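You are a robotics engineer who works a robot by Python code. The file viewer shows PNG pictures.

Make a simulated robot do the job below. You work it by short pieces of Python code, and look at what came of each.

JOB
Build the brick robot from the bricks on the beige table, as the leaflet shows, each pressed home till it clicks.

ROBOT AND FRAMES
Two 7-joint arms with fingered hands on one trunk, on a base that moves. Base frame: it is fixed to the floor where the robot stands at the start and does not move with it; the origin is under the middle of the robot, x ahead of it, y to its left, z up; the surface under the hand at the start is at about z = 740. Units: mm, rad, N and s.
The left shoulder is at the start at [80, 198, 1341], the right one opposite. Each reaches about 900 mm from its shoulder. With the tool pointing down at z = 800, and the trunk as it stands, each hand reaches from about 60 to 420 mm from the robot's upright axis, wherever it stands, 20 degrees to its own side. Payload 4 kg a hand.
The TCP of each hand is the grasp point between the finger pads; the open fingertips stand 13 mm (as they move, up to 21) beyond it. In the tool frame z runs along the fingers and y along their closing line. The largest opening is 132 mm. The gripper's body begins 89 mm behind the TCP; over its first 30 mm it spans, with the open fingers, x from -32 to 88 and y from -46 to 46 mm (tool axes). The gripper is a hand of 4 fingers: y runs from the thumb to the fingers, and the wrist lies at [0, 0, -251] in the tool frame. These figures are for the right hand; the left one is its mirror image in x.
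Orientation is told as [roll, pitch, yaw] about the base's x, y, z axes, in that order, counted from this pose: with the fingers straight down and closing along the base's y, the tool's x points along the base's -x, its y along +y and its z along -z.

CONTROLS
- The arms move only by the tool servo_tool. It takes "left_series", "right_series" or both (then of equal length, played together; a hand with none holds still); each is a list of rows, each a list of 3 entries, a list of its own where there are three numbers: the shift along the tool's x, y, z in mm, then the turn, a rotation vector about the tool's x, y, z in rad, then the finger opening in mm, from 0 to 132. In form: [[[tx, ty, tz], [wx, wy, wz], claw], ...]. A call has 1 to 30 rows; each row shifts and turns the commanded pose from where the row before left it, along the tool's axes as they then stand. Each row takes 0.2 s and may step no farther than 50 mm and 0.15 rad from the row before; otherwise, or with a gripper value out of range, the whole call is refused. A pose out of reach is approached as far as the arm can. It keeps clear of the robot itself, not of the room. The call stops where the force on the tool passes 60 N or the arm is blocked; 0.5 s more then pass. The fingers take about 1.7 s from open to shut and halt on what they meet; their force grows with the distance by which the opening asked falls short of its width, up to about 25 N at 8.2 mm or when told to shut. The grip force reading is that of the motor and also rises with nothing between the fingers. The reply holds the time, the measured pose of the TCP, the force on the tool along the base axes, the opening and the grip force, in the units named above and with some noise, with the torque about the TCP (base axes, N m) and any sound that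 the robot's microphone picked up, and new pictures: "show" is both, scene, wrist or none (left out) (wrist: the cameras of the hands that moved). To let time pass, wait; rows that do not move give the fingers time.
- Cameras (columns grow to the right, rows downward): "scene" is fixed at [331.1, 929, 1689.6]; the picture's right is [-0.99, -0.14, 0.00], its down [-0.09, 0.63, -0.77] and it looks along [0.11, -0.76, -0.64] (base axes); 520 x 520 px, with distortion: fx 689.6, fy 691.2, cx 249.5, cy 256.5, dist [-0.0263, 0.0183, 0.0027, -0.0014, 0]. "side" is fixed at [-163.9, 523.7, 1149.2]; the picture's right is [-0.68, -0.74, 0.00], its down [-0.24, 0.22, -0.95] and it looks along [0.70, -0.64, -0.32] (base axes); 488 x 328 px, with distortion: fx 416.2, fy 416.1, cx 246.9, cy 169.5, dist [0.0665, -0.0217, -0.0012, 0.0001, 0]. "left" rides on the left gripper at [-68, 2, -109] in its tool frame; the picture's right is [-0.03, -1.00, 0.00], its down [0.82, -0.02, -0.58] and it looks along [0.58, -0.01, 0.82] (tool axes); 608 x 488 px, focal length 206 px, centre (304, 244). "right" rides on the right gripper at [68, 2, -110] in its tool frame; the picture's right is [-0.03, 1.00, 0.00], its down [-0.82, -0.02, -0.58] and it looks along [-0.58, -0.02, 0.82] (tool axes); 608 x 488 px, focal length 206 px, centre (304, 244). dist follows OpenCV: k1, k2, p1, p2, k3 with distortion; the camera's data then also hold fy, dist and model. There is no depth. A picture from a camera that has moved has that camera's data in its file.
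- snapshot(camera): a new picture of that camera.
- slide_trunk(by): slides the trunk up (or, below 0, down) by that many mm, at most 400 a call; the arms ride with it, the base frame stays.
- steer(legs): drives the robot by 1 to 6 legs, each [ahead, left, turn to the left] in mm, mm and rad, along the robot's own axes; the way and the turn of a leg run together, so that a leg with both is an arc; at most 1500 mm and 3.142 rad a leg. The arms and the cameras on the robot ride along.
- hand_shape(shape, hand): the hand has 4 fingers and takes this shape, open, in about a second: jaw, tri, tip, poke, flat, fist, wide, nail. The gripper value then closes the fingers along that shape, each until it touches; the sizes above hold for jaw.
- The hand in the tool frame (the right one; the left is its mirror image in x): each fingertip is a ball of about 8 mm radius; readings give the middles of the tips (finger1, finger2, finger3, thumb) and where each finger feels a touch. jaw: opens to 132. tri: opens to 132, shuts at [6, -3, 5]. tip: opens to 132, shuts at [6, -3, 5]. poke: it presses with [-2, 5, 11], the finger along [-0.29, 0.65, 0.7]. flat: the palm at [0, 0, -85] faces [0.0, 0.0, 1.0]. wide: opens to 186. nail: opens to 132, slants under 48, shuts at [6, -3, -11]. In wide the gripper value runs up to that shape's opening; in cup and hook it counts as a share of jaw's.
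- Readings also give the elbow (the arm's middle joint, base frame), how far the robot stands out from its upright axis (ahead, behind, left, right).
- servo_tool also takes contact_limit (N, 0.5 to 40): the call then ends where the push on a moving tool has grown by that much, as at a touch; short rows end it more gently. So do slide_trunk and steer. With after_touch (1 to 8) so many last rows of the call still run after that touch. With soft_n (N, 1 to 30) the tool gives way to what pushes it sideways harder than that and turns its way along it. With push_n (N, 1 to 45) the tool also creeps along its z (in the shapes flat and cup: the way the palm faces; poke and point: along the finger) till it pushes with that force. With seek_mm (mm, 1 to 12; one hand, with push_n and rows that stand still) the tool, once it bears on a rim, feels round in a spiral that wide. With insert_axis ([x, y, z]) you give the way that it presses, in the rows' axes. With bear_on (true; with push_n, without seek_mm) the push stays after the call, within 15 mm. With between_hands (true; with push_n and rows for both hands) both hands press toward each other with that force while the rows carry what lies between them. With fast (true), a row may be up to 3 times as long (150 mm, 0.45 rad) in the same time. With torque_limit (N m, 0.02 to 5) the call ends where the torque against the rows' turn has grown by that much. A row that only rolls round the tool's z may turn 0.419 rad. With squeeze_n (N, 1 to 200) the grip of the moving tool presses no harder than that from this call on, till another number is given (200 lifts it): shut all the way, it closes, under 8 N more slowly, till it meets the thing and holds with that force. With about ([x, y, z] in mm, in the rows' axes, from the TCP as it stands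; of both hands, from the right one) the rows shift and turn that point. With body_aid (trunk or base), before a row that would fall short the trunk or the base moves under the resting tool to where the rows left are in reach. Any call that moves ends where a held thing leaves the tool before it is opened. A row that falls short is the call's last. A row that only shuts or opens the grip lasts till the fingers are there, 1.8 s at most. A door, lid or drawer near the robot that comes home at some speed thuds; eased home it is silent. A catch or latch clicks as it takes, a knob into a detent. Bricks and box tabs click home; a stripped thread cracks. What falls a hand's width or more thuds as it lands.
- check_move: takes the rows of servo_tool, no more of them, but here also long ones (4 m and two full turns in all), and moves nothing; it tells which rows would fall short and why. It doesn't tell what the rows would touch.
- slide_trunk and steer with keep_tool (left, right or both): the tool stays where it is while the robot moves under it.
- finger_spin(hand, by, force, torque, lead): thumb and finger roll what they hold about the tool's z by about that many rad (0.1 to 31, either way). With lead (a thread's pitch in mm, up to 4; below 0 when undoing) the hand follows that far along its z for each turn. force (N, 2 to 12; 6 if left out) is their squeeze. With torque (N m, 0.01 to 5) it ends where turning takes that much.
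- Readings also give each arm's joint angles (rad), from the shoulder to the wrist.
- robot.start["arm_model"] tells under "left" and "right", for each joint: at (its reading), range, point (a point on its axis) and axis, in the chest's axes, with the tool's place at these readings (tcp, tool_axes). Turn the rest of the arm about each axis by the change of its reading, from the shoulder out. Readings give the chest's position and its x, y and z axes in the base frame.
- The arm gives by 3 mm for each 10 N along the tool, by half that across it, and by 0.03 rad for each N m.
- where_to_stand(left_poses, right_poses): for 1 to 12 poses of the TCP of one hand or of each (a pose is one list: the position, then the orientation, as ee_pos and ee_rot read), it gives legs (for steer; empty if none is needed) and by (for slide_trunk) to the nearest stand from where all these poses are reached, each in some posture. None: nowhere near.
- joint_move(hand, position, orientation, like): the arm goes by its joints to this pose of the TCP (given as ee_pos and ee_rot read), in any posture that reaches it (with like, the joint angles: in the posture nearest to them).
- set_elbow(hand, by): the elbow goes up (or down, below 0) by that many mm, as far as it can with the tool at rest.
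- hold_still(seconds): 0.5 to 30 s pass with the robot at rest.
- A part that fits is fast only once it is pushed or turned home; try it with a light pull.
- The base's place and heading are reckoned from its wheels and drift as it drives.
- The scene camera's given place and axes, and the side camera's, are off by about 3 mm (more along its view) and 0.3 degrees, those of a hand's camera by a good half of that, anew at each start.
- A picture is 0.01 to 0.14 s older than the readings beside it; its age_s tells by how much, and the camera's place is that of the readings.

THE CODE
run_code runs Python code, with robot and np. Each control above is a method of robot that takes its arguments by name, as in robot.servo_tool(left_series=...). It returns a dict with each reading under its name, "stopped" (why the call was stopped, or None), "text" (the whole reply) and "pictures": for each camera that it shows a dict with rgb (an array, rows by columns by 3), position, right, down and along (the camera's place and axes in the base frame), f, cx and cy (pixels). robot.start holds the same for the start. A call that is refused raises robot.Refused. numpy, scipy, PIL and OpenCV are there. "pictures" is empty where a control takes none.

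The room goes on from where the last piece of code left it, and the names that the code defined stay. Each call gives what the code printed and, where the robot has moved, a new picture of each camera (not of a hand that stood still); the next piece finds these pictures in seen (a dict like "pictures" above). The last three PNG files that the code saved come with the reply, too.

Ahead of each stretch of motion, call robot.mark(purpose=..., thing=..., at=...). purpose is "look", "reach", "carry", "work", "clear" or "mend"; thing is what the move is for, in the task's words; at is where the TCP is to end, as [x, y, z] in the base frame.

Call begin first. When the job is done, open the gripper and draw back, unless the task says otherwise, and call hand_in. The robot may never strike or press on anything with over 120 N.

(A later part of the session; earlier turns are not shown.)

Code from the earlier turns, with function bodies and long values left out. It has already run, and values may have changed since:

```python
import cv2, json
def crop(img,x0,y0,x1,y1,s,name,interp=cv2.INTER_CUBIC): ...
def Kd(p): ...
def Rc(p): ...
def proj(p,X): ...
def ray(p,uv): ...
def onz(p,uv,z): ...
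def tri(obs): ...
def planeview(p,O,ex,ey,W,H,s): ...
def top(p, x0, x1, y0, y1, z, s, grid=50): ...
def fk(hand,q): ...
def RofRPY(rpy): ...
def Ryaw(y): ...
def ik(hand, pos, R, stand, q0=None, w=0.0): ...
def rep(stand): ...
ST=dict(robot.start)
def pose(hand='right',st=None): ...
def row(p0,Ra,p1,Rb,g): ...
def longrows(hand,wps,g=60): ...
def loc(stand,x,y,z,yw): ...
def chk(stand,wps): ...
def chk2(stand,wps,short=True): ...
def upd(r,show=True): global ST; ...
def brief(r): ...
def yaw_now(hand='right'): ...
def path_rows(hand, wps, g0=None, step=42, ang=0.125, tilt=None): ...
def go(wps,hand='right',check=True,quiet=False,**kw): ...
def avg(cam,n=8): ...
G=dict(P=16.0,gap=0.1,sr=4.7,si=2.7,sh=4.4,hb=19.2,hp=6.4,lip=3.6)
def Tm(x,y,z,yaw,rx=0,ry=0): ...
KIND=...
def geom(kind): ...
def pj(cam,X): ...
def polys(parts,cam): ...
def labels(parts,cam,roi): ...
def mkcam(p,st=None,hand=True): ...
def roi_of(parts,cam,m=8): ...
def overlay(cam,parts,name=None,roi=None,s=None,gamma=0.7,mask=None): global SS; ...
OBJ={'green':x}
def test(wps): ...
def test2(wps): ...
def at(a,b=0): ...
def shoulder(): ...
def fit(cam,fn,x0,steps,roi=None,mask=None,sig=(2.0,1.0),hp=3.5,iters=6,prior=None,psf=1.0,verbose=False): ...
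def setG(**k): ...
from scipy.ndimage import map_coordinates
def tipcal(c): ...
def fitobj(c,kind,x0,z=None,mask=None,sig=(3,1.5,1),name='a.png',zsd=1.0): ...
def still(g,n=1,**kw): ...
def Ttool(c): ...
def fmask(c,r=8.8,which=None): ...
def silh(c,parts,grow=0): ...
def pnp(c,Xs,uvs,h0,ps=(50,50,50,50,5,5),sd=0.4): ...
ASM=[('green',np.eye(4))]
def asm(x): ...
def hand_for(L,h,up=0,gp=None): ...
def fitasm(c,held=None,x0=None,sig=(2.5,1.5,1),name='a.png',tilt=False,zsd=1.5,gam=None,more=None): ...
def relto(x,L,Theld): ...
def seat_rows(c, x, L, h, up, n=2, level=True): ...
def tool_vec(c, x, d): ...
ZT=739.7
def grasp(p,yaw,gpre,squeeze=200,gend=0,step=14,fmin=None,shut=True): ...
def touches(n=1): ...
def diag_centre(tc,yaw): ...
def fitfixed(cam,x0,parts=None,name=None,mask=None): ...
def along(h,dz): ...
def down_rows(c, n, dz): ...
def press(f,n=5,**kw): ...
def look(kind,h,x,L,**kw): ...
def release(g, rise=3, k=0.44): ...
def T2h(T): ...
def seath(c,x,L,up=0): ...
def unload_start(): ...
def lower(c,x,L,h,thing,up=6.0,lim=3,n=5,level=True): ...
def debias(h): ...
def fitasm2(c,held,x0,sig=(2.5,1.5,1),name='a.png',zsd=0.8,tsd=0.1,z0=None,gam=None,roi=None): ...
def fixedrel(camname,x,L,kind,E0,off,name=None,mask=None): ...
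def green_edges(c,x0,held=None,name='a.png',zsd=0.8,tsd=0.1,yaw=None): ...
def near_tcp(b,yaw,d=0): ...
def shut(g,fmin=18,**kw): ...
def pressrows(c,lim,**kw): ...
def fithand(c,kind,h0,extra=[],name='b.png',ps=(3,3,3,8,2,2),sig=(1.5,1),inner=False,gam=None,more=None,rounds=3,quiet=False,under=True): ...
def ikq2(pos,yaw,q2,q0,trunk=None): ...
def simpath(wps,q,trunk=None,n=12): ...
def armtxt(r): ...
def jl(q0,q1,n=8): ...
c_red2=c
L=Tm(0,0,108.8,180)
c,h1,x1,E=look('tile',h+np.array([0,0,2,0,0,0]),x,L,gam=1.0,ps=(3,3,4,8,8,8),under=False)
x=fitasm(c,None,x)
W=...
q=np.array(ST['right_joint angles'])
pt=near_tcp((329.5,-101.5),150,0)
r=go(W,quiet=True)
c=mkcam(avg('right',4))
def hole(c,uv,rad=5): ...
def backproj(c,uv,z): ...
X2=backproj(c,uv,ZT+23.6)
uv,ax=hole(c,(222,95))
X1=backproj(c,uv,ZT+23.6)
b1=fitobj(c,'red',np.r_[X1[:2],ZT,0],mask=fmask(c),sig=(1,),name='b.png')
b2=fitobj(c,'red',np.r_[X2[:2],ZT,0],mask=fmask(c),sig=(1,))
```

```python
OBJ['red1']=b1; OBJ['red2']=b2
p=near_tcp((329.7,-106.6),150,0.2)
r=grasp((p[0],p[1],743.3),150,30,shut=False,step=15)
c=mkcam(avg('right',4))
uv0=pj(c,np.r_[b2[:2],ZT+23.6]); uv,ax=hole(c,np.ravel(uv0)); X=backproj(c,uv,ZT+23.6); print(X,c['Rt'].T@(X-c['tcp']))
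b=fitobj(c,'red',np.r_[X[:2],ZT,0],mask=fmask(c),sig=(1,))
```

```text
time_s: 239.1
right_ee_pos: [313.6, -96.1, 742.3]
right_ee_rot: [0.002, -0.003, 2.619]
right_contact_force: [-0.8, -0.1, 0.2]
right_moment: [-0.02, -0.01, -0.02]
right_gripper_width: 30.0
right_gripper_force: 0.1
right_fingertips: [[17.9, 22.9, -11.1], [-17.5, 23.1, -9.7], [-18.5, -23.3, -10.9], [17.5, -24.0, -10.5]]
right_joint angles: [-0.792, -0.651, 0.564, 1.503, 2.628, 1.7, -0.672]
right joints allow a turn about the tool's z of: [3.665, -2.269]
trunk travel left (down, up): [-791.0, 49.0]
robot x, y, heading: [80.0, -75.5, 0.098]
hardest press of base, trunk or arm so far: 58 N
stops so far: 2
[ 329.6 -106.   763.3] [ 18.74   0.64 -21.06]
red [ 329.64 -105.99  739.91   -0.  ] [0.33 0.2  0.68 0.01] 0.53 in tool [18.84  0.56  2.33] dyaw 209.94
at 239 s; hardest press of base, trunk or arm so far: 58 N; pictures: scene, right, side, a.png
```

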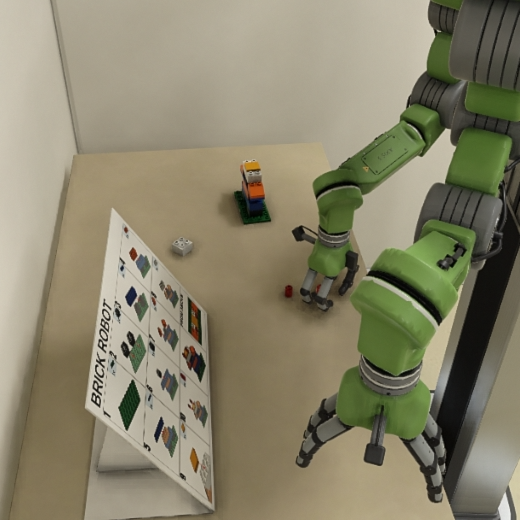

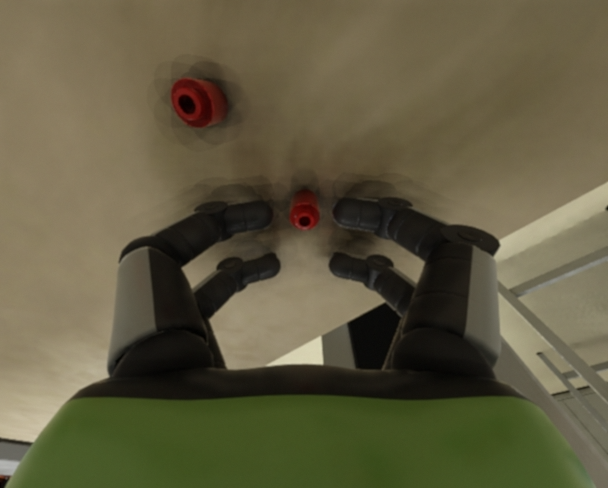

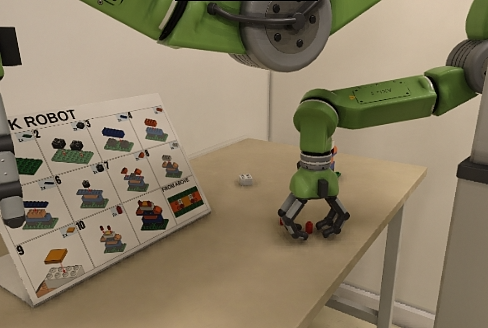

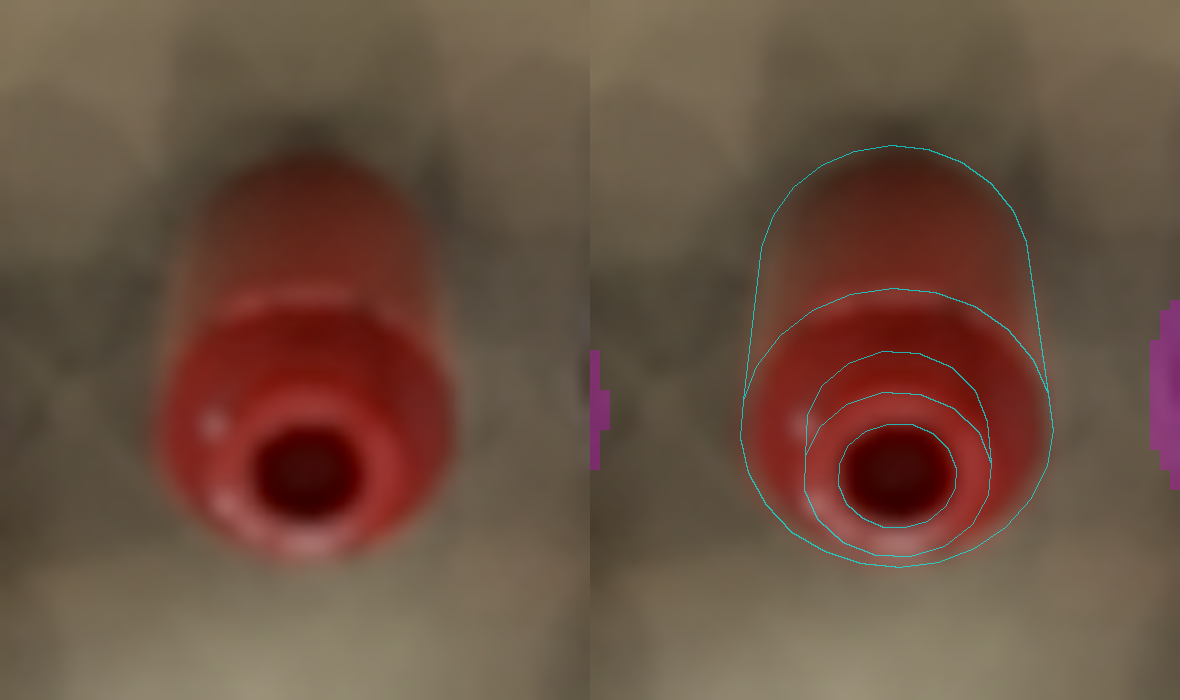

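```python
c_pre=c; uv_pre=uv
r=shut(0,fmin=11,squeeze_n=14)
c=mkcam(avg('right',4)); uv,ax=hole(c,uv_pre); print(uv_pre,uv,ax)
h=fithand(c,'red',np.array([-18.8,0.56,-2.4,0,0,0.]),gam=1.0,ps=(2,2,0.7,0.01,6,6),sig=(1,),under=False)
```

```text
time_s: 240.8
right_ee_pos: [313.5, -96.2, 742.4]
right_ee_rot: [0.002, -0.003, 2.617]
right_contact_force: [-0.2, -0.2, -0.2]
right_mean force: [0.18, -0.04, 0.15]
right_moment: [0.01, -0.01, 0.01]
right_gripper_width: 6.8
right_gripper_force: 13.9
right_fingertips: [[17.9, 12.2, -11.3], [-17.6, 5.8, -11.5], [-17.9, -5.6, -12.0], [17.4, -13.9, -10.2]]
right_touch: [[18.7, 6.5, -9.8], -, -, [18.9, -8.8, -10.6]]
right_joint angles: [-0.792, -0.651, 0.564, 1.503, 2.628, 1.698, -0.672]
right joints allow a turn about the tool's z of: [3.665, -2.269]
trunk travel left (down, up): [-791.0, 49.0]
robot x, y, heading: [80.0, -75.5, 0.098]
hardest press of base, trunk or arm so far: 58 N
stops so far: 2
[304.25 220.96] [299.84 221.05] [10.4  11.09]
in hand red [-18.05  -1.23  -2.29  -0.     0.78  -1.73] [0.1  0.11 0.61 0.01 1.21 0.93] 0.49
at 241 s; hardest press of base, trunk or arm so far: 58 N; pictures: scene, right, side, b.png
```

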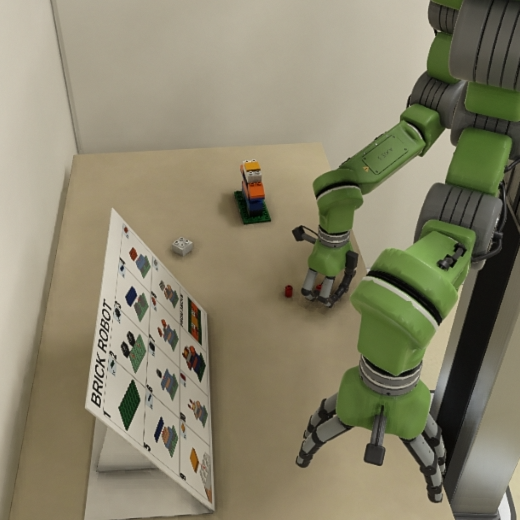

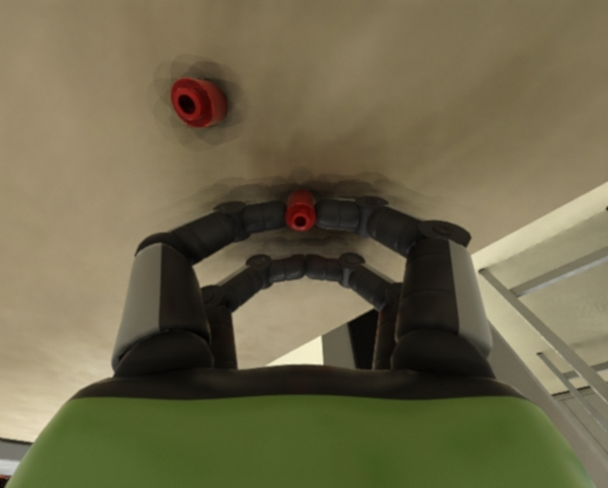

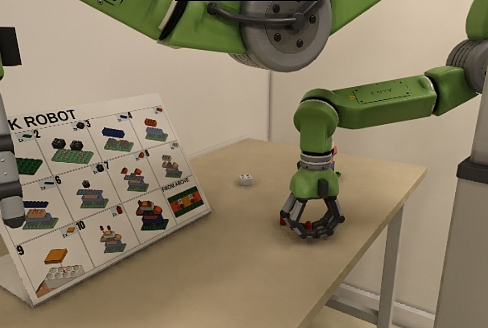

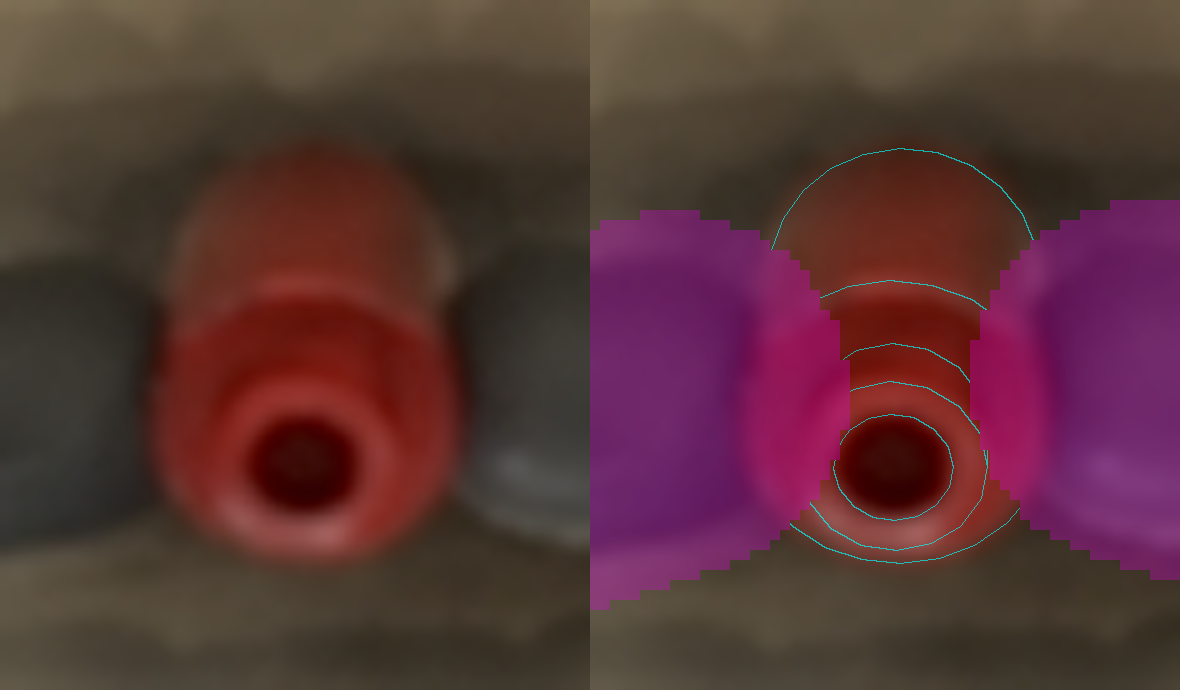

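```python
L=Tm(-24,-8,108.8,180); h0=np.r_[h[:3],0,0,0]
p,yw,tl=hand_for(L,h0,up=13); yw%=360; print(p,yw)
W=[(314,-96,772,150,0),(350,-98,802,148,0),(440,-125,825,139,0),(503,-215,855,125,0),(497,-305,872,112,0),(*p,yw,0)]
q=np.array(ST['right_joint angles']); q1=simpath([(*ST['right_ee_pos'],150)]+W,q)
robot.mark(purpose='carry',thing='first red 1x1 round',at=[float(v) for v in hand_for(L,h0)[0]])
r=go(W,quiet=True,step=38); armtxt(r); print(r.get('right_touch'))
c=mkcam(avg('right',4)); uv,ax=hole(c,uv); print(uv)
h1=fithand(c,'red',h,gam=1.0,ps=(2,2,0.7,0.01,6,6),sig=(1,),under=True)
held=('red',Ttool(c)@Tm(*h1),1e4); x1=fitasm(c,held,x); E=relto(x1,L,held[1])
```

```text
[ 485.28 -346.47  863.79] 108.93047451112902
[314. -96. 772. 150.] [-0.79 -0.7   0.62  1.57  2.58  1.8  -0.72] j3 [   1. -273. -128.] el [  17. -257. -298.]
[350. -98. 802. 148.] [-0.67 -0.69  0.71  1.57  2.52  1.93 -0.87] j3 [  -6. -262. -129.] el [  25. -238. -296.]
[ 440. -125.  825.  139.] [-0.39 -0.54  0.78  1.43  2.46  2.05 -1.06] j3 [  -2. -229. -144.] el [  68. -201. -298.]
[ 503. -215.  855.  125.] [-0.05 -0.47  0.86  1.35  2.39  2.16 -1.22] j3 [   2. -200. -150.] el [ 100. -195. -291.]
[ 497. -305.  872.  112.] [ 0.23 -0.52  0.92  1.38  2.35  2.22 -1.31] j3 [  -3. -177. -146.] el [  93. -200. -286.]
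[ 485.28 -346.47  863.79  108.93] [ 0.37 -0.52  0.9   1.37  2.37  2.19 -1.37] j3 [  -1. -166. -145.] el [  89. -200. -287.]
['right_ee_pos: [486.2, -345.7, 864.7]', 'right_ee_rot: [0.0, -0.007, 1.904]', 'right_contact_force: [-0.8, 0.3, 1.2]', 'right_joint angles: [0.365, -0.52, 0.894, 1.388, 2.368, 2.204, -1.375]', 'right_elbow: [191.7, -266.3, 1089.2]', 'trunk travel left (down, up): [-791.0, 49.0]', 'stops so far: 2']
[[19.6, 7.0, -9.4], None, None, [18.3, -8.7, -9.8]]
[300.47 222.27]
in hand red [-18.7   -1.16  -2.47  -0.    -0.22  -0.08] [0.24 0.28 0.68 0.01 2.39 1.94] 0.82
asm [ 506.5  -384.25  740.75  -70.89   -0.04    0.11] [0.07 0.07 0.13 0.06 0.05 0.05] 0.71
held rel. to its seat: xyz [ 0.62 -2.52 12.5 ] rpy deg [-0.25 -0.37 -0.02]
at 244 s; hardest press of base, trunk or arm so far: 58 N; pictures: scene, right, side, b.png, a.png
```

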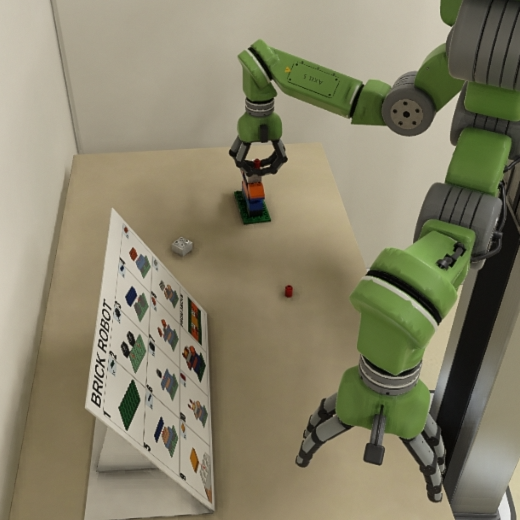

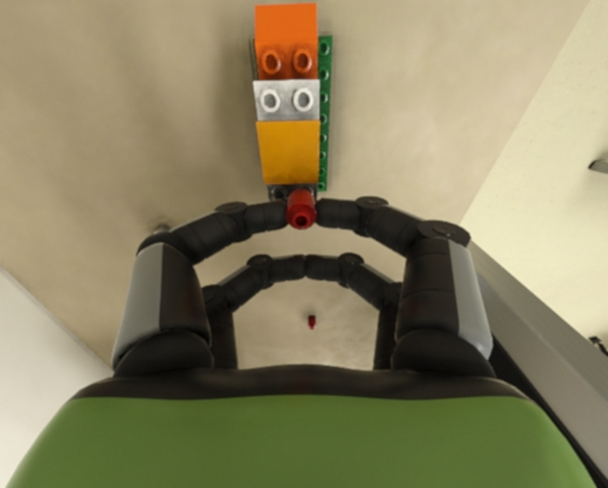

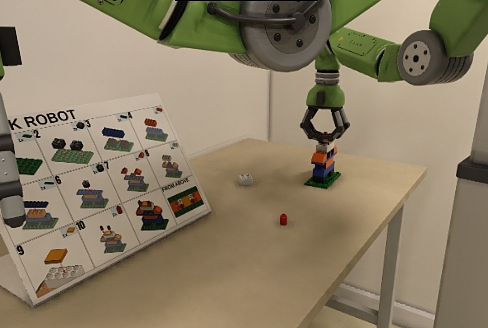

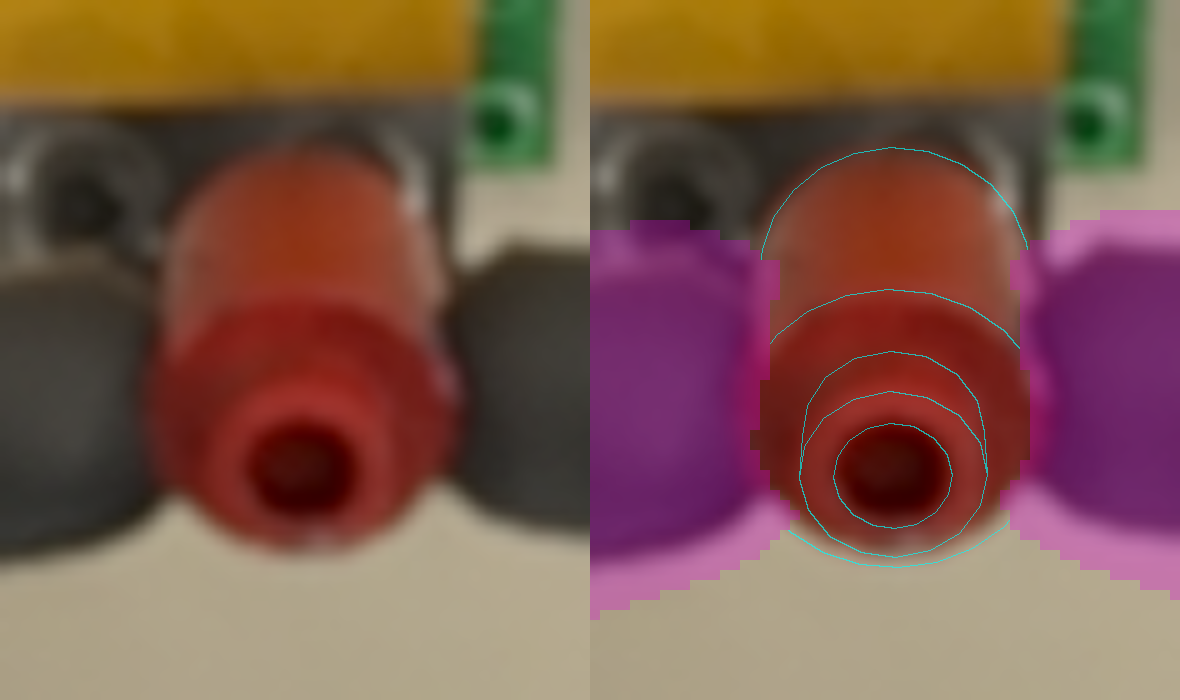

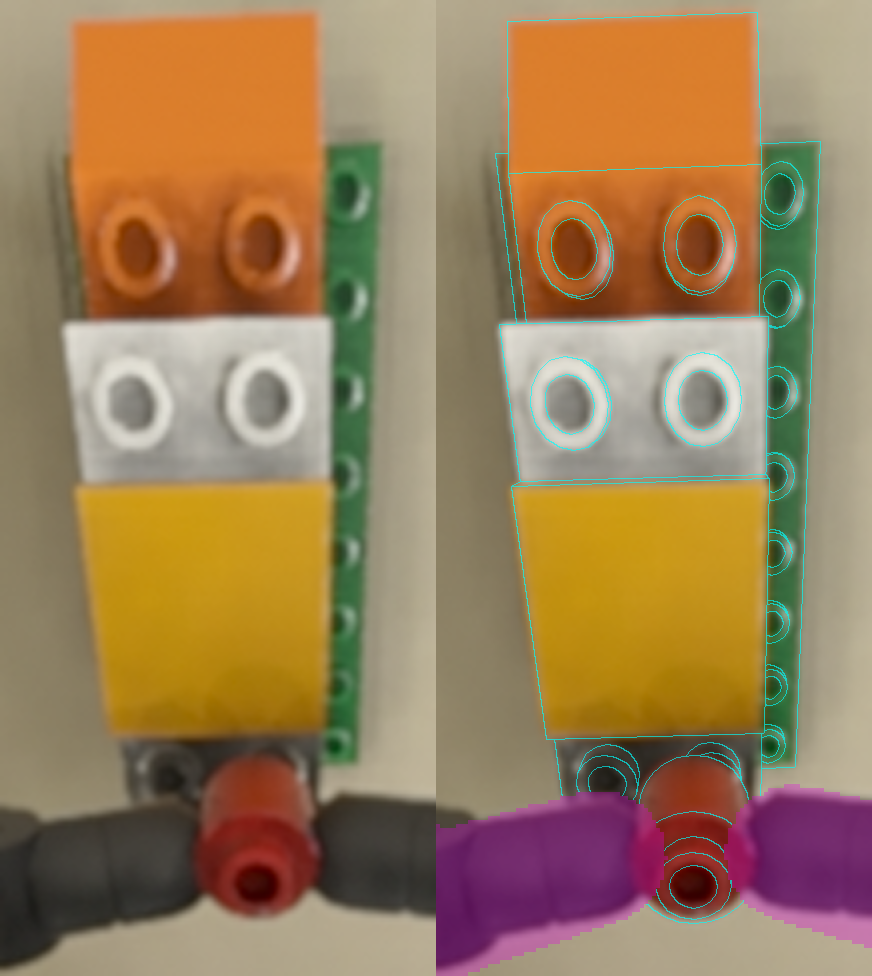

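```python
h,x=h1,x1
r=lower(c,x,L@Tm(0.35,0,0,0),h,'first red 1x1 round, press onto the white brick',up=8.5,n=8,lim=2.5)
def lookred(h,x,L,zs=0.7):
    c=mkcam(avg('right',4)); h1=fithand(c,'red',h,gam=1.0,ps=(2,2,zs,0.01,6,6),sig=(1,),under=True)
    held=('red',Ttool(c)@Tm(*h1),1e4); x1=fitasm(c,held,x); E=relto(x1,L,held[1]); return c,h1,x1,E
c,h1,x1,E=lookred(h,x,L)
```

```text
correction [0.29 2.53 4.  ] [-0.    0.   -0.02]
time_s: 245.8
right_ee_pos: [483.4, -346.7, 854.8]
right_ee_rot: [0.0, -0.003, 1.904]
right_contact_force: [-0.6, -0.9, 1.0]
right_moment: [-0.01, -0.01, -0.02]
right_gripper_width: 5.4
right_gripper_force: 13.8
right_fingertips: [[17.9, 12.2, -11.3], [-17.1, 6.5, -11.9], [-17.9, -5.2, -11.8], [17.4, -13.9, -10.2]]
right_touch: [[18.9, 6.7, -9.9], -, -, [19.1, -9.7, -10.3]]
right_joint angles: [0.37, -0.52, 0.869, 1.391, 2.388, 2.168, -1.36]
right joints allow a turn about the tool's z of: [4.538, -1.745]
trunk travel left (down, up): [-791.0, 49.0]
robot x, y, heading: [80.0, -75.6, 0.098]
hardest press of base, trunk or arm so far: 58 N
stops so far: 2
stopped in row 7 (right hand): the force on the tool changed by as much as was asked; the commanded pose now lies on the row's line, as far along as the tool got
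in hand red [-19.33  -3.13  -2.61  -0.    -5.5    1.6 ] [0.16 0.16 0.64 0.01 1.3  1.19] 0.75
asm [ 506.93 -383.52  739.4   -70.88    0.04    0.17] [0.06 0.06 0.12 0.06 0.04 0.04] 0.6
held rel. to its seat: xyz [-0.49 -1.03  3.88] rpy deg [-5.46  1.6  -0.11]
at 246 s; hardest press of base, trunk or arm so far: 58 N; pictures: scene, right, side, b.png, a.png
```

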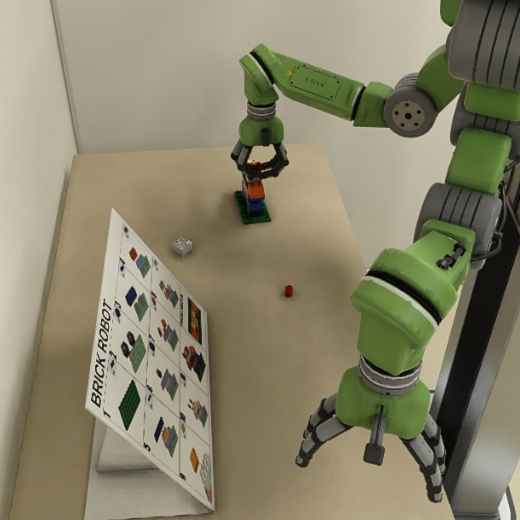

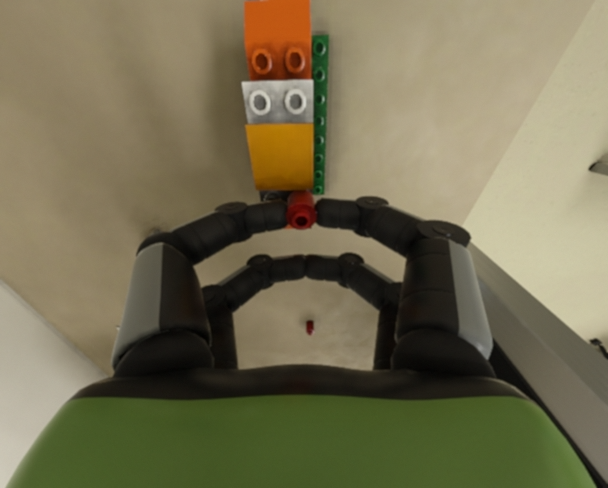

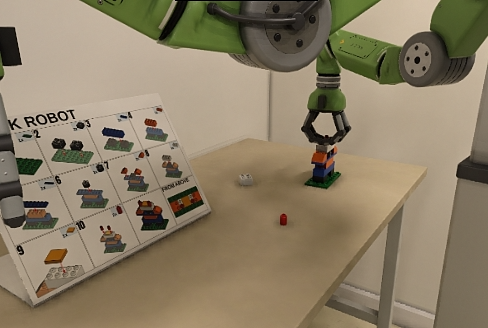

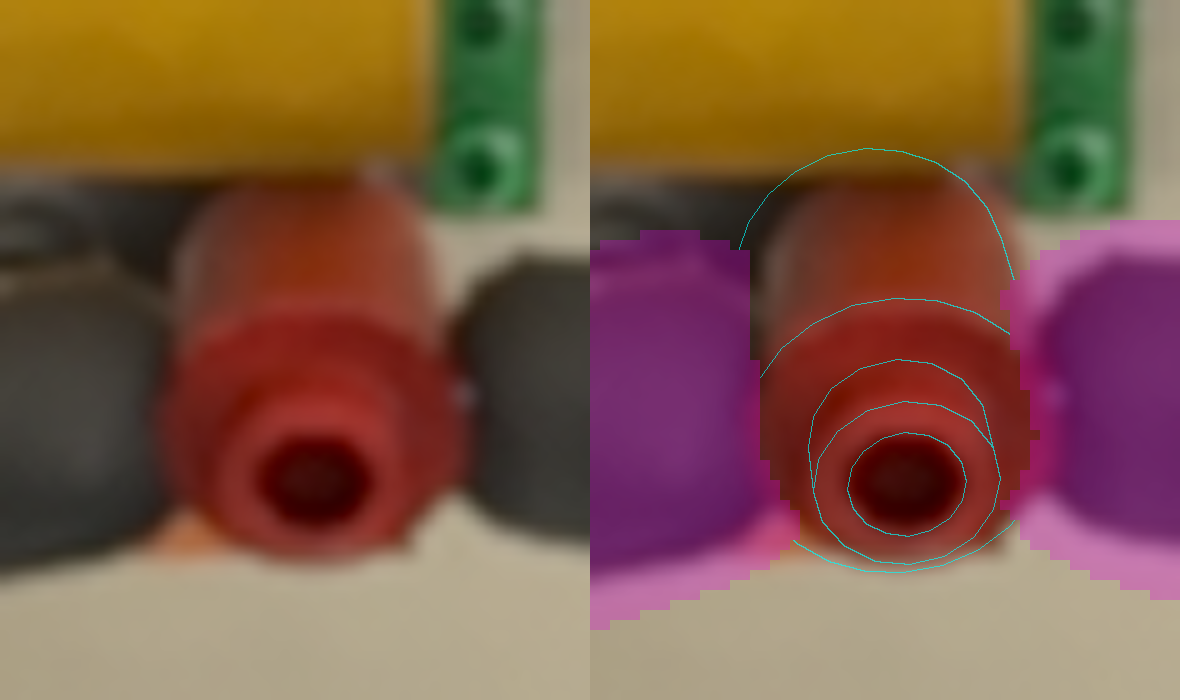

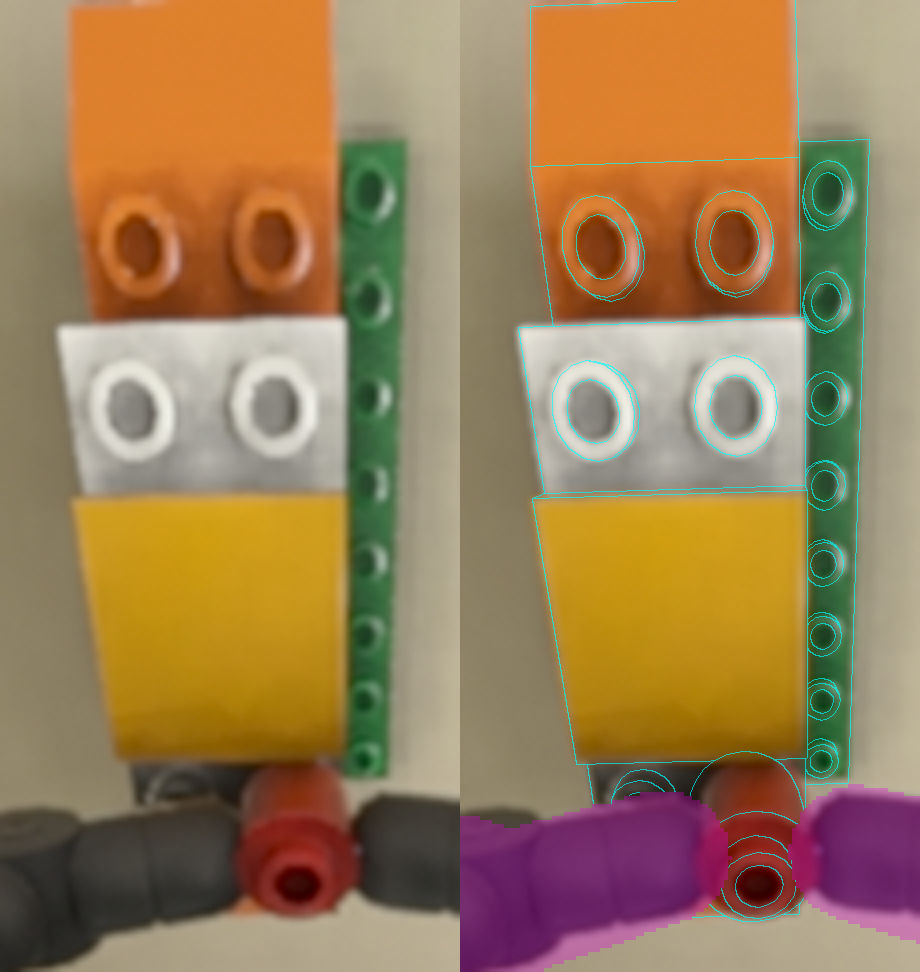

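```python
def lookred(h,x,L,zs=0.7,rs=3,c=None):
    c=mkcam(avg('right',4)) if c is None else c
    x1=fitasm(c,('red',Ttool(c)@Tm(*h),1e4),x)
    tl=[(k,Tm(*x1)@T) for k,T in ASM if k=='tile']
    m=~silh(c,tl,2)
    uv,ax=hole(c,np.ravel(pj(c,(Ttool(c)@Tm(*h)@[0,0,23.6,1])[:3]))); print('hole',uv,ax)
    h1=fithand(c,'red',h,gam=1.0,ps=(2,2,zs,0.01,rs,rs),sig=(1,),under=True,more=m)
    E=relto(x1,L,Ttool(c)@Tm(*h1)); return c,h1,x1,E
c,h1,x1,E=lookred(h,x1,L,c=c)
relto(x1,L,Ttool(c)@Tm(*h))
```

```text
asm [ 506.94 -383.38  739.52  -70.88    0.08    0.24] [0.06 0.06 0.13 0.06 0.04 0.04] 0.59
hole [300.99 220.59] [ 9.39 11.56]
in hand red [-19.97  -2.21  -2.36  -0.    -3.19   2.48] [0.12 0.11 0.63 0.01 1.02 1.  ] 0.7
held rel. to its seat: xyz [-1.12 -0.13  3.98] rpy deg [-3.11  2.55 -0.1 ]
held rel. to its seat: xyz [0.15 0.93 3.86] rpy deg [-0.14 -0.01 -0.03]
at 246 s; hardest press of base, trunk or arm so far: 58 N; pictures: a.png, b.png
```

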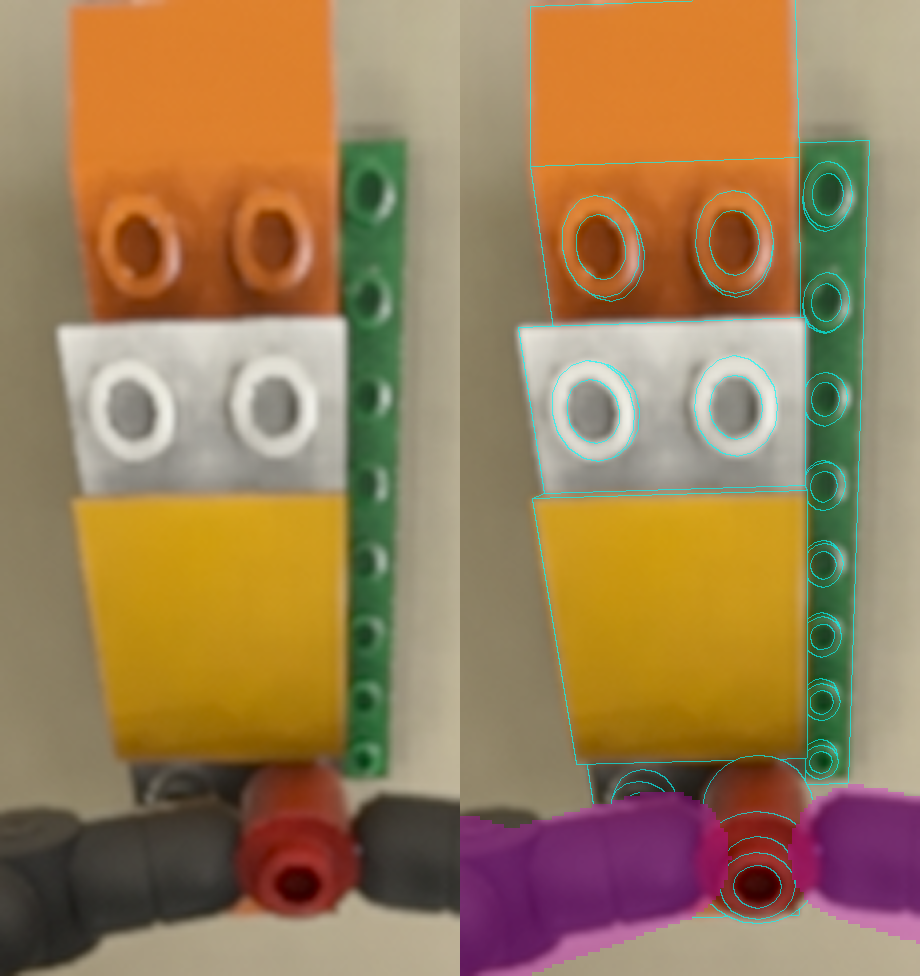

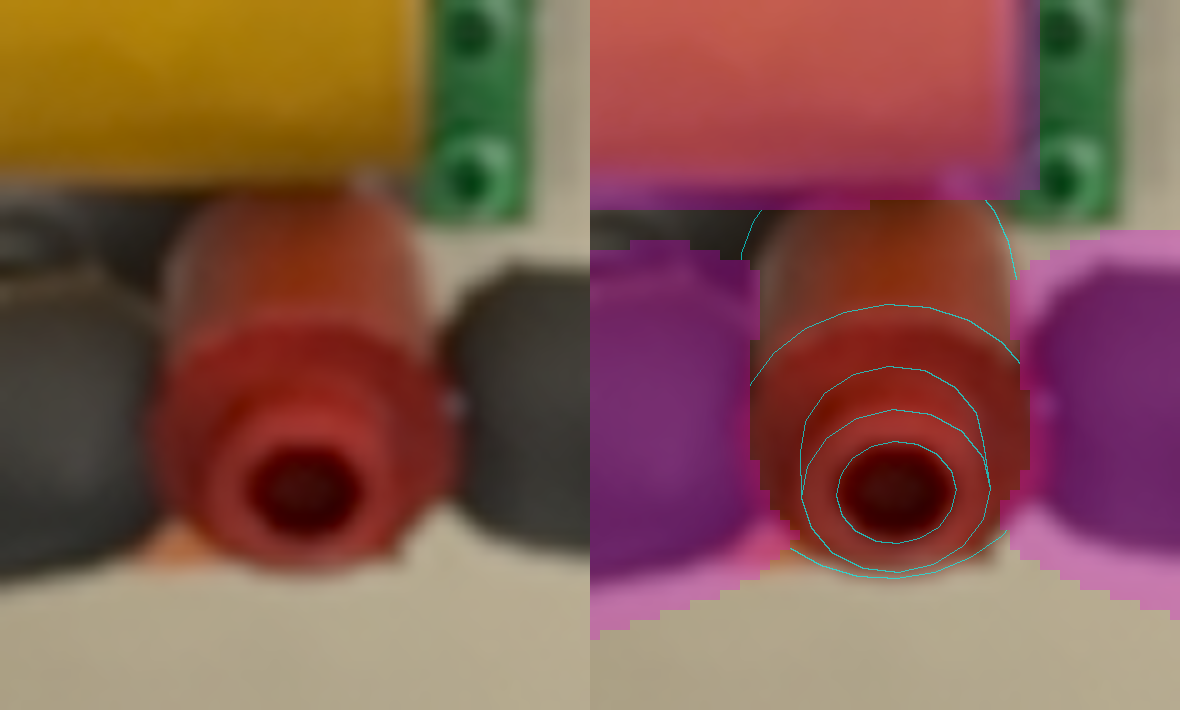

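```python
x=x1
rows=[[[0,-0.7,0.3],[0,0,0],0]]+down_rows(c,3,1.0)+down_rows(c,5,2.0)
r=upd(robot.servo_tool(right_series=rows,contact_limit=13))
c,h1,x1,E=lookred(h,x,L,zs=1.5)
relto(x1,L,Ttool(c)@Tm(*h))
```

```text
time_s: 248.4
right_ee_pos: [485.4, -346.9, 850.2]
right_ee_rot: [-0.006, 0.006, 1.903]
right_contact_force: [-0.4, 0.3, 2.9]
right_moment: [-0.09, 0.0, -0.04]
right_gripper_width: 5.6
right_gripper_force: 13.8
right_fingertips: [[17.8, 12.8, -10.8], [-17.1, 6.5, -11.9], [-17.9, -5.2, -11.8], [18.2, -12.7, -12.0]]
right_touch: [[19.3, 7.2, -7.8], -, -, [18.9, -8.1, -9.1]]
right_joint angles: [0.363, -0.511, 0.848, 1.393, 2.403, 2.136, -1.333]
right joints allow a turn about the tool's z of: [4.363, -1.745]
trunk travel left (down, up): [-791.0, 49.0]
robot x, y, heading: [80.1, -75.6, 0.098]
heard: click
hardest press of base, trunk or arm so far: 58 N
stops so far: 2
stopped in row 9 (right hand): the force on the tool changed by as much as was asked; the commanded pose now lies on the row's line, as far along as the tool got
asm [ 507.63 -384.48  740.12  -70.81    0.11    0.07] [0.06 0.05 0.12 0.06 0.04 0.04] 0.55
hole [301.07 221.25] [ 9.9  11.55]
in hand red [-17.27  -0.94  -2.5   -0.    -0.24  -2.57] [0.16 0.16 1.14 0.01 1.35 1.41] 0.75
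held rel. to its seat: xyz [ 1.64 -0.48 -1.12] rpy deg [-0.47 -2.15 -0.14]
held rel. to its seat: xyz [ 0.21 -0.7  -1.08] rpy deg [-0.45  0.33 -0.15]
at 248 s; hardest press of base, trunk or arm so far: 58 N; pictures: scene, right, side, a.png, b.png
```

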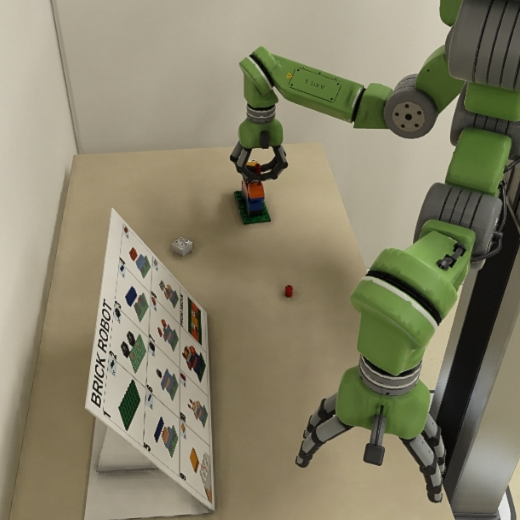

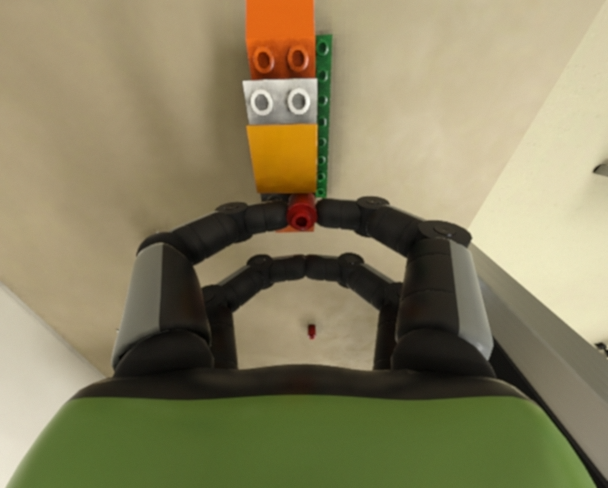

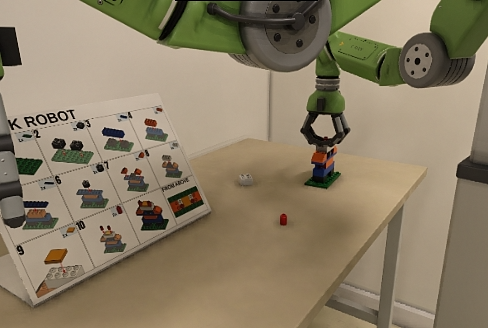

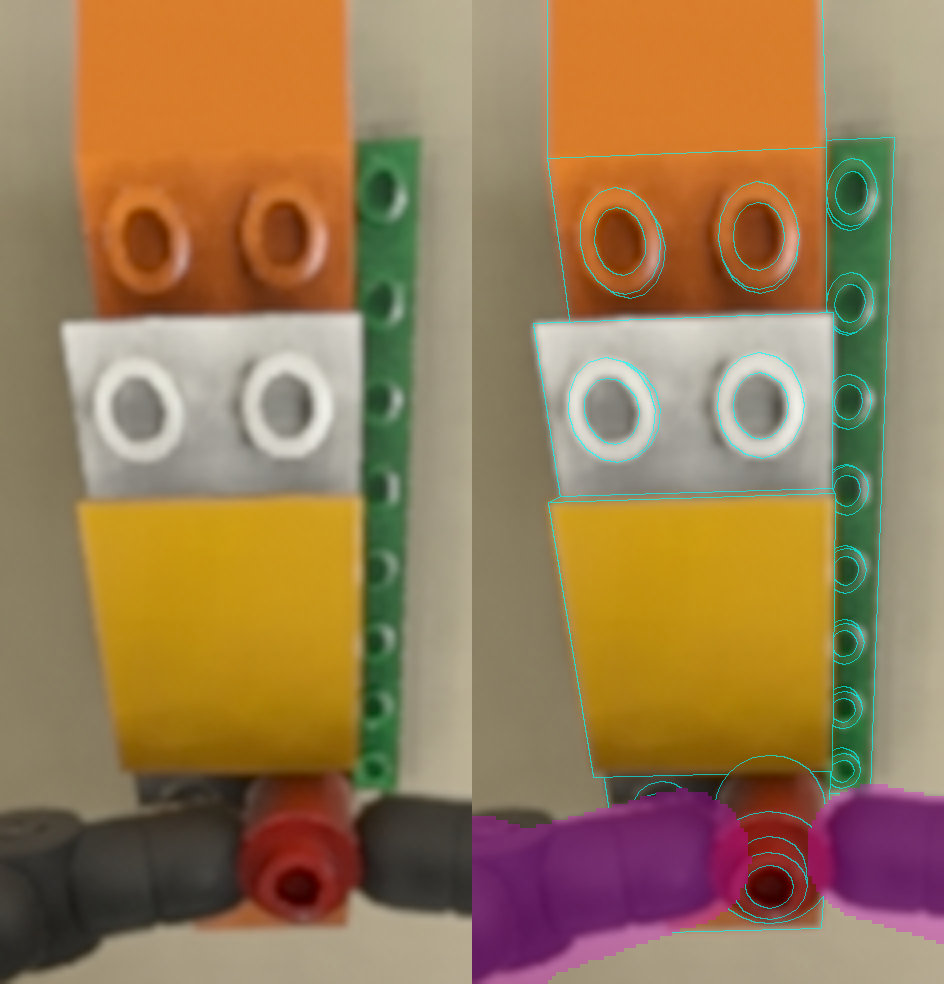

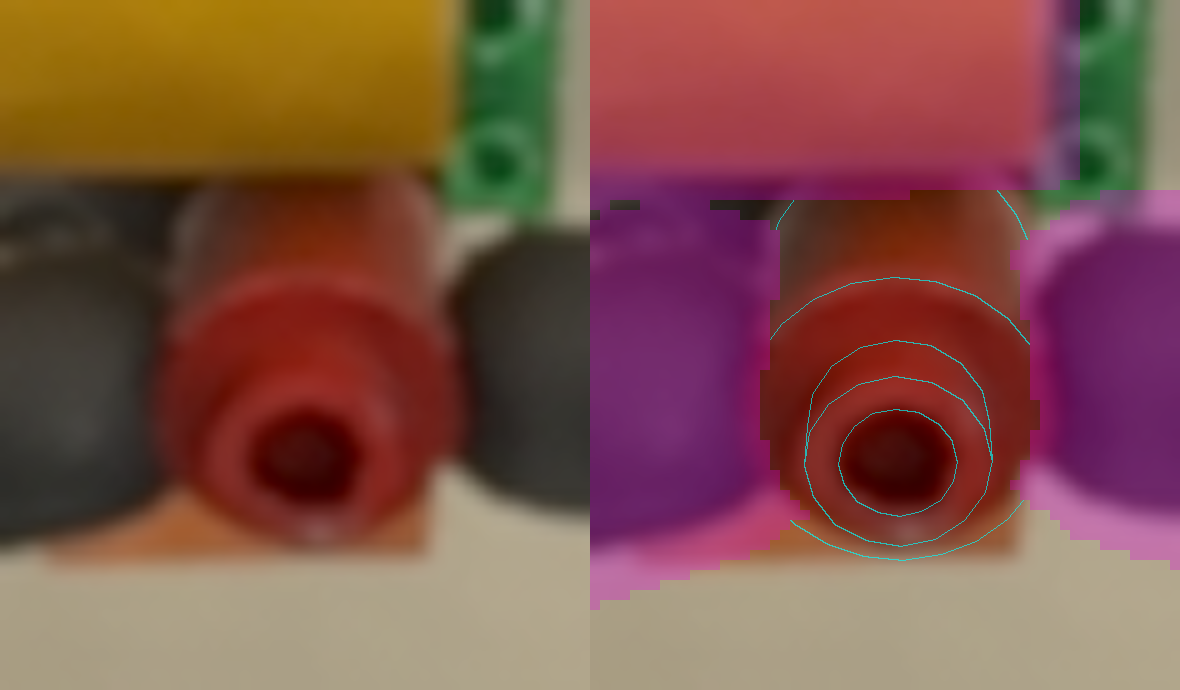

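```python
x=x1; ASM.append(('red',L))
robot.mark(purpose='clear',thing='first red 1x1 round',at=[484,-342,878])
r=release(30,rise=2)
c=mkcam(avg('right',4)); x=fitasm(c,None,x); GP=np.r_[x[0],x[1],ZT,x[3]]
pt=near_tcp(OBJ['red1'],35,0.2); print(pt)
W=[(484.5,-343,874,108,30),(500,-295,880,98,30),(503,-215,852,78,30),(450,-135,815,52,30),(392,-108,792,37,30),(pt[0],pt[1],780,35,30)]
q=np.array(ST['right_joint angles']); q1=simpath([(*ST['right_ee_pos'],109)]+W+[(pt[0],pt[1],743,35)],q); print(test(W))
```

```text
time_s: 250.7
right_ee_pos: [484.0, -346.7, 851.2]
right_ee_rot: [-0.004, 0.001, 1.9]
right_contact_force: [0.1, 0.1, -0.1]
right_moment: [0.0, 0.01, -0.01]
right_gripper_width: 29.6
right_gripper_force: 0.0
right_fingertips: [[17.9, 22.8, -11.0], [-18.2, 22.4, -10.5], [-18.0, -21.1, -11.7], [18.7, -23.6, -11.1]]
right_joint angles: [0.367, -0.515, 0.852, 1.396, 2.402, 2.142, -1.34]
right joints allow a turn about the tool's z of: [4.363, -1.745]
trunk travel left (down, up): [-791.0, 49.0]
robot x, y, heading: [80.0, -75.5, 0.098]
hardest press of base, trunk or arm so far: 58 N
stops so far: 2
asm [ 506.94 -383.84  740.19  -70.89   -0.01    0.21] [0.06 0.06 0.11 0.05 0.04 0.04] 0.67
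[407.86 -84.78]
[ 484.5 -343.   874.   108. ] [ 0.35 -0.54  0.92  1.41  2.34  2.24 -1.37] j3 [  -3. -167. -144.] el [  87. -200. -286.]
[ 500. -295.  880.   98.] [ 0.2  -0.5   0.89  1.42  2.31  2.29 -1.07] j3 [  -0. -181. -147.] el [  95. -200. -289.]
[ 503. -215.  852.   78.] [-0.05 -0.4   0.72  1.45  2.36  2.21 -0.42] j3 [  12. -200. -154.] el [  99. -195. -302.]
[ 450. -135.  815.   52.] [-0.35 -0.41  0.55  1.55  2.44  2.08  0.4 ] j3 [  15. -219. -154.] el [  71. -199. -315.]
[ 392. -108.  792.   37.] [-0.53 -0.47  0.46  1.64  2.49  1.98  0.9 ] j3 [  12. -235. -149.] el [  41. -218. -317.]
[407.86 -84.78 780.    35.  ] [-0.57 -0.37  0.43  1.54  2.51  1.95  0.99] j3 [  27. -229. -156.] el [  65. -205. -322.]
[407.86 -84.78 743.    35.  ] [-0.57 -0.31  0.35  1.46  2.58  1.8   1.06] j3 [  34. -224. -159.] el [  69. -202. -326.]
every row is in reach
at 251 s; hardest press of base, trunk or arm so far: 58 N; pictures: scene, right, side, a.png
```

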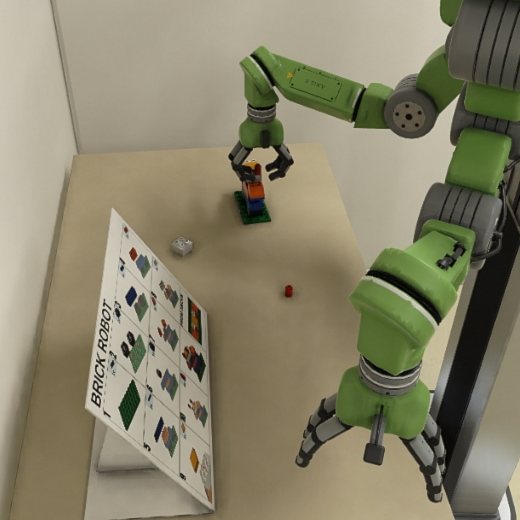

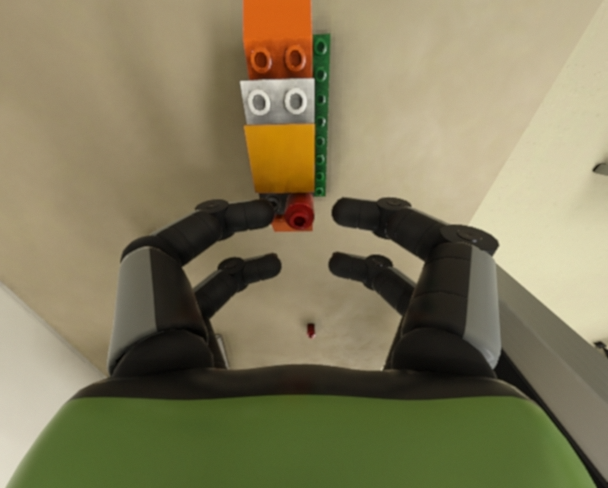

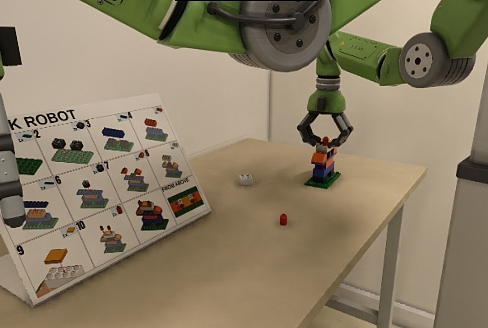

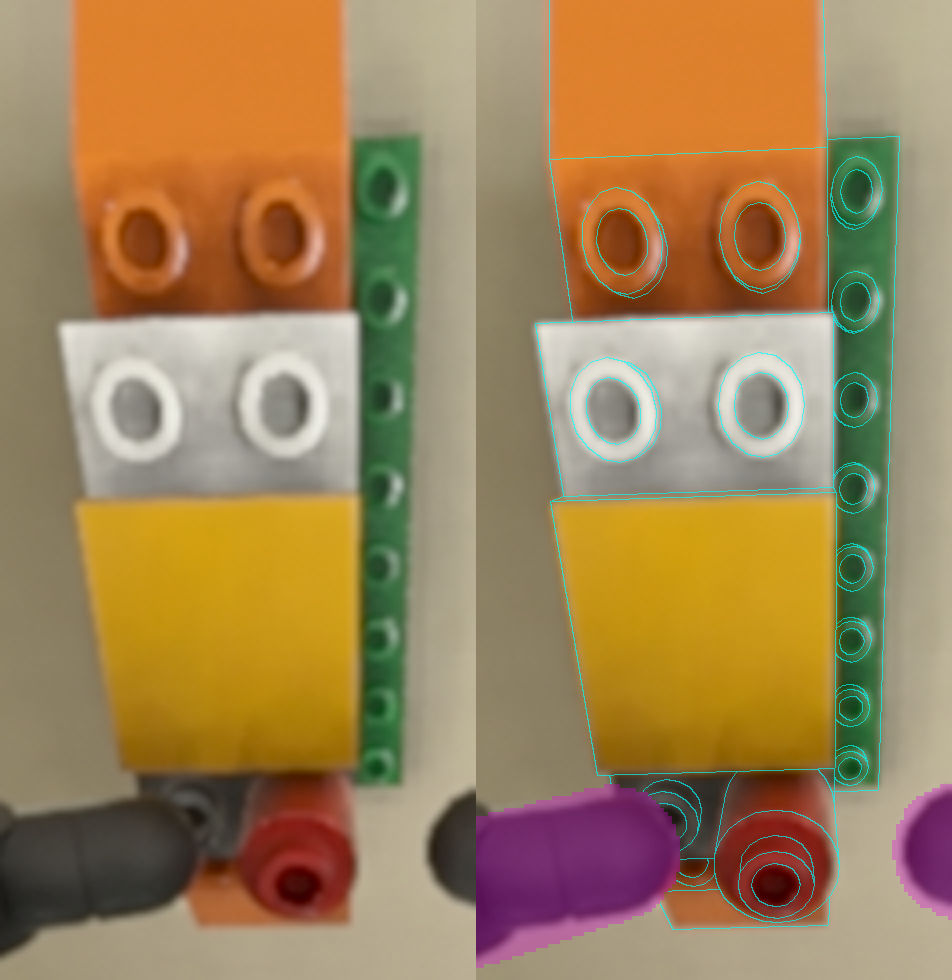

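```python
W=[(484.5,-343,875,108,30),(500,-295,880,98,30),(503,-215,852,78,30),(465,-132,816,53,30),(417,-90,790,37,30),(pt[0],pt[1],779,35,30)]
robot.mark(purpose='reach',thing='second red 1x1 round',at=[float(pt[0]),float(pt[1]),743])
r=go(W,quiet=True,step=38); armtxt(r)
c=mkcam(avg('right',4))
uv0=pj(c,np.r_[OBJ['red1'][:2],ZT+23.6]); uv,ax=hole(c,np.ravel(uv0),rad=8); X=backproj(c,uv,ZT+23.6); print(X,c['Rt'].T@(X-c['tcp']))
b=fitobj(c,'red',np.r_[X[:2],ZT,0],mask=fmask(c),sig=(1,))
```

```text
['right_ee_pos: [407.0, -84.7, 779.9]', 'right_ee_rot: [0.001, -0.002, 0.617]', 'right_contact_force: [0.2, 0.6, 0.1]', 'right_joint angles: [-0.569, -0.372, 0.415, 1.559, 2.506, 1.95, 0.986]', 'right_elbow: [166.4, -276.2, 1058.6]', 'trunk travel left (down, up): [-791.0, 49.0]', 'stops so far: 2']
[392.65 -94.89 763.3 ] [17.63 -0.03 16.56]
red [392.55 -94.95 739.82  -0.  ] [0.3  0.24 0.89 0.01] 0.62 in tool [17.8  -0.04 40.04] dyaw -35.35
at 254 s; hardest press of base, trunk or arm so far: 58 N; pictures: scene, right, side, a.png
```

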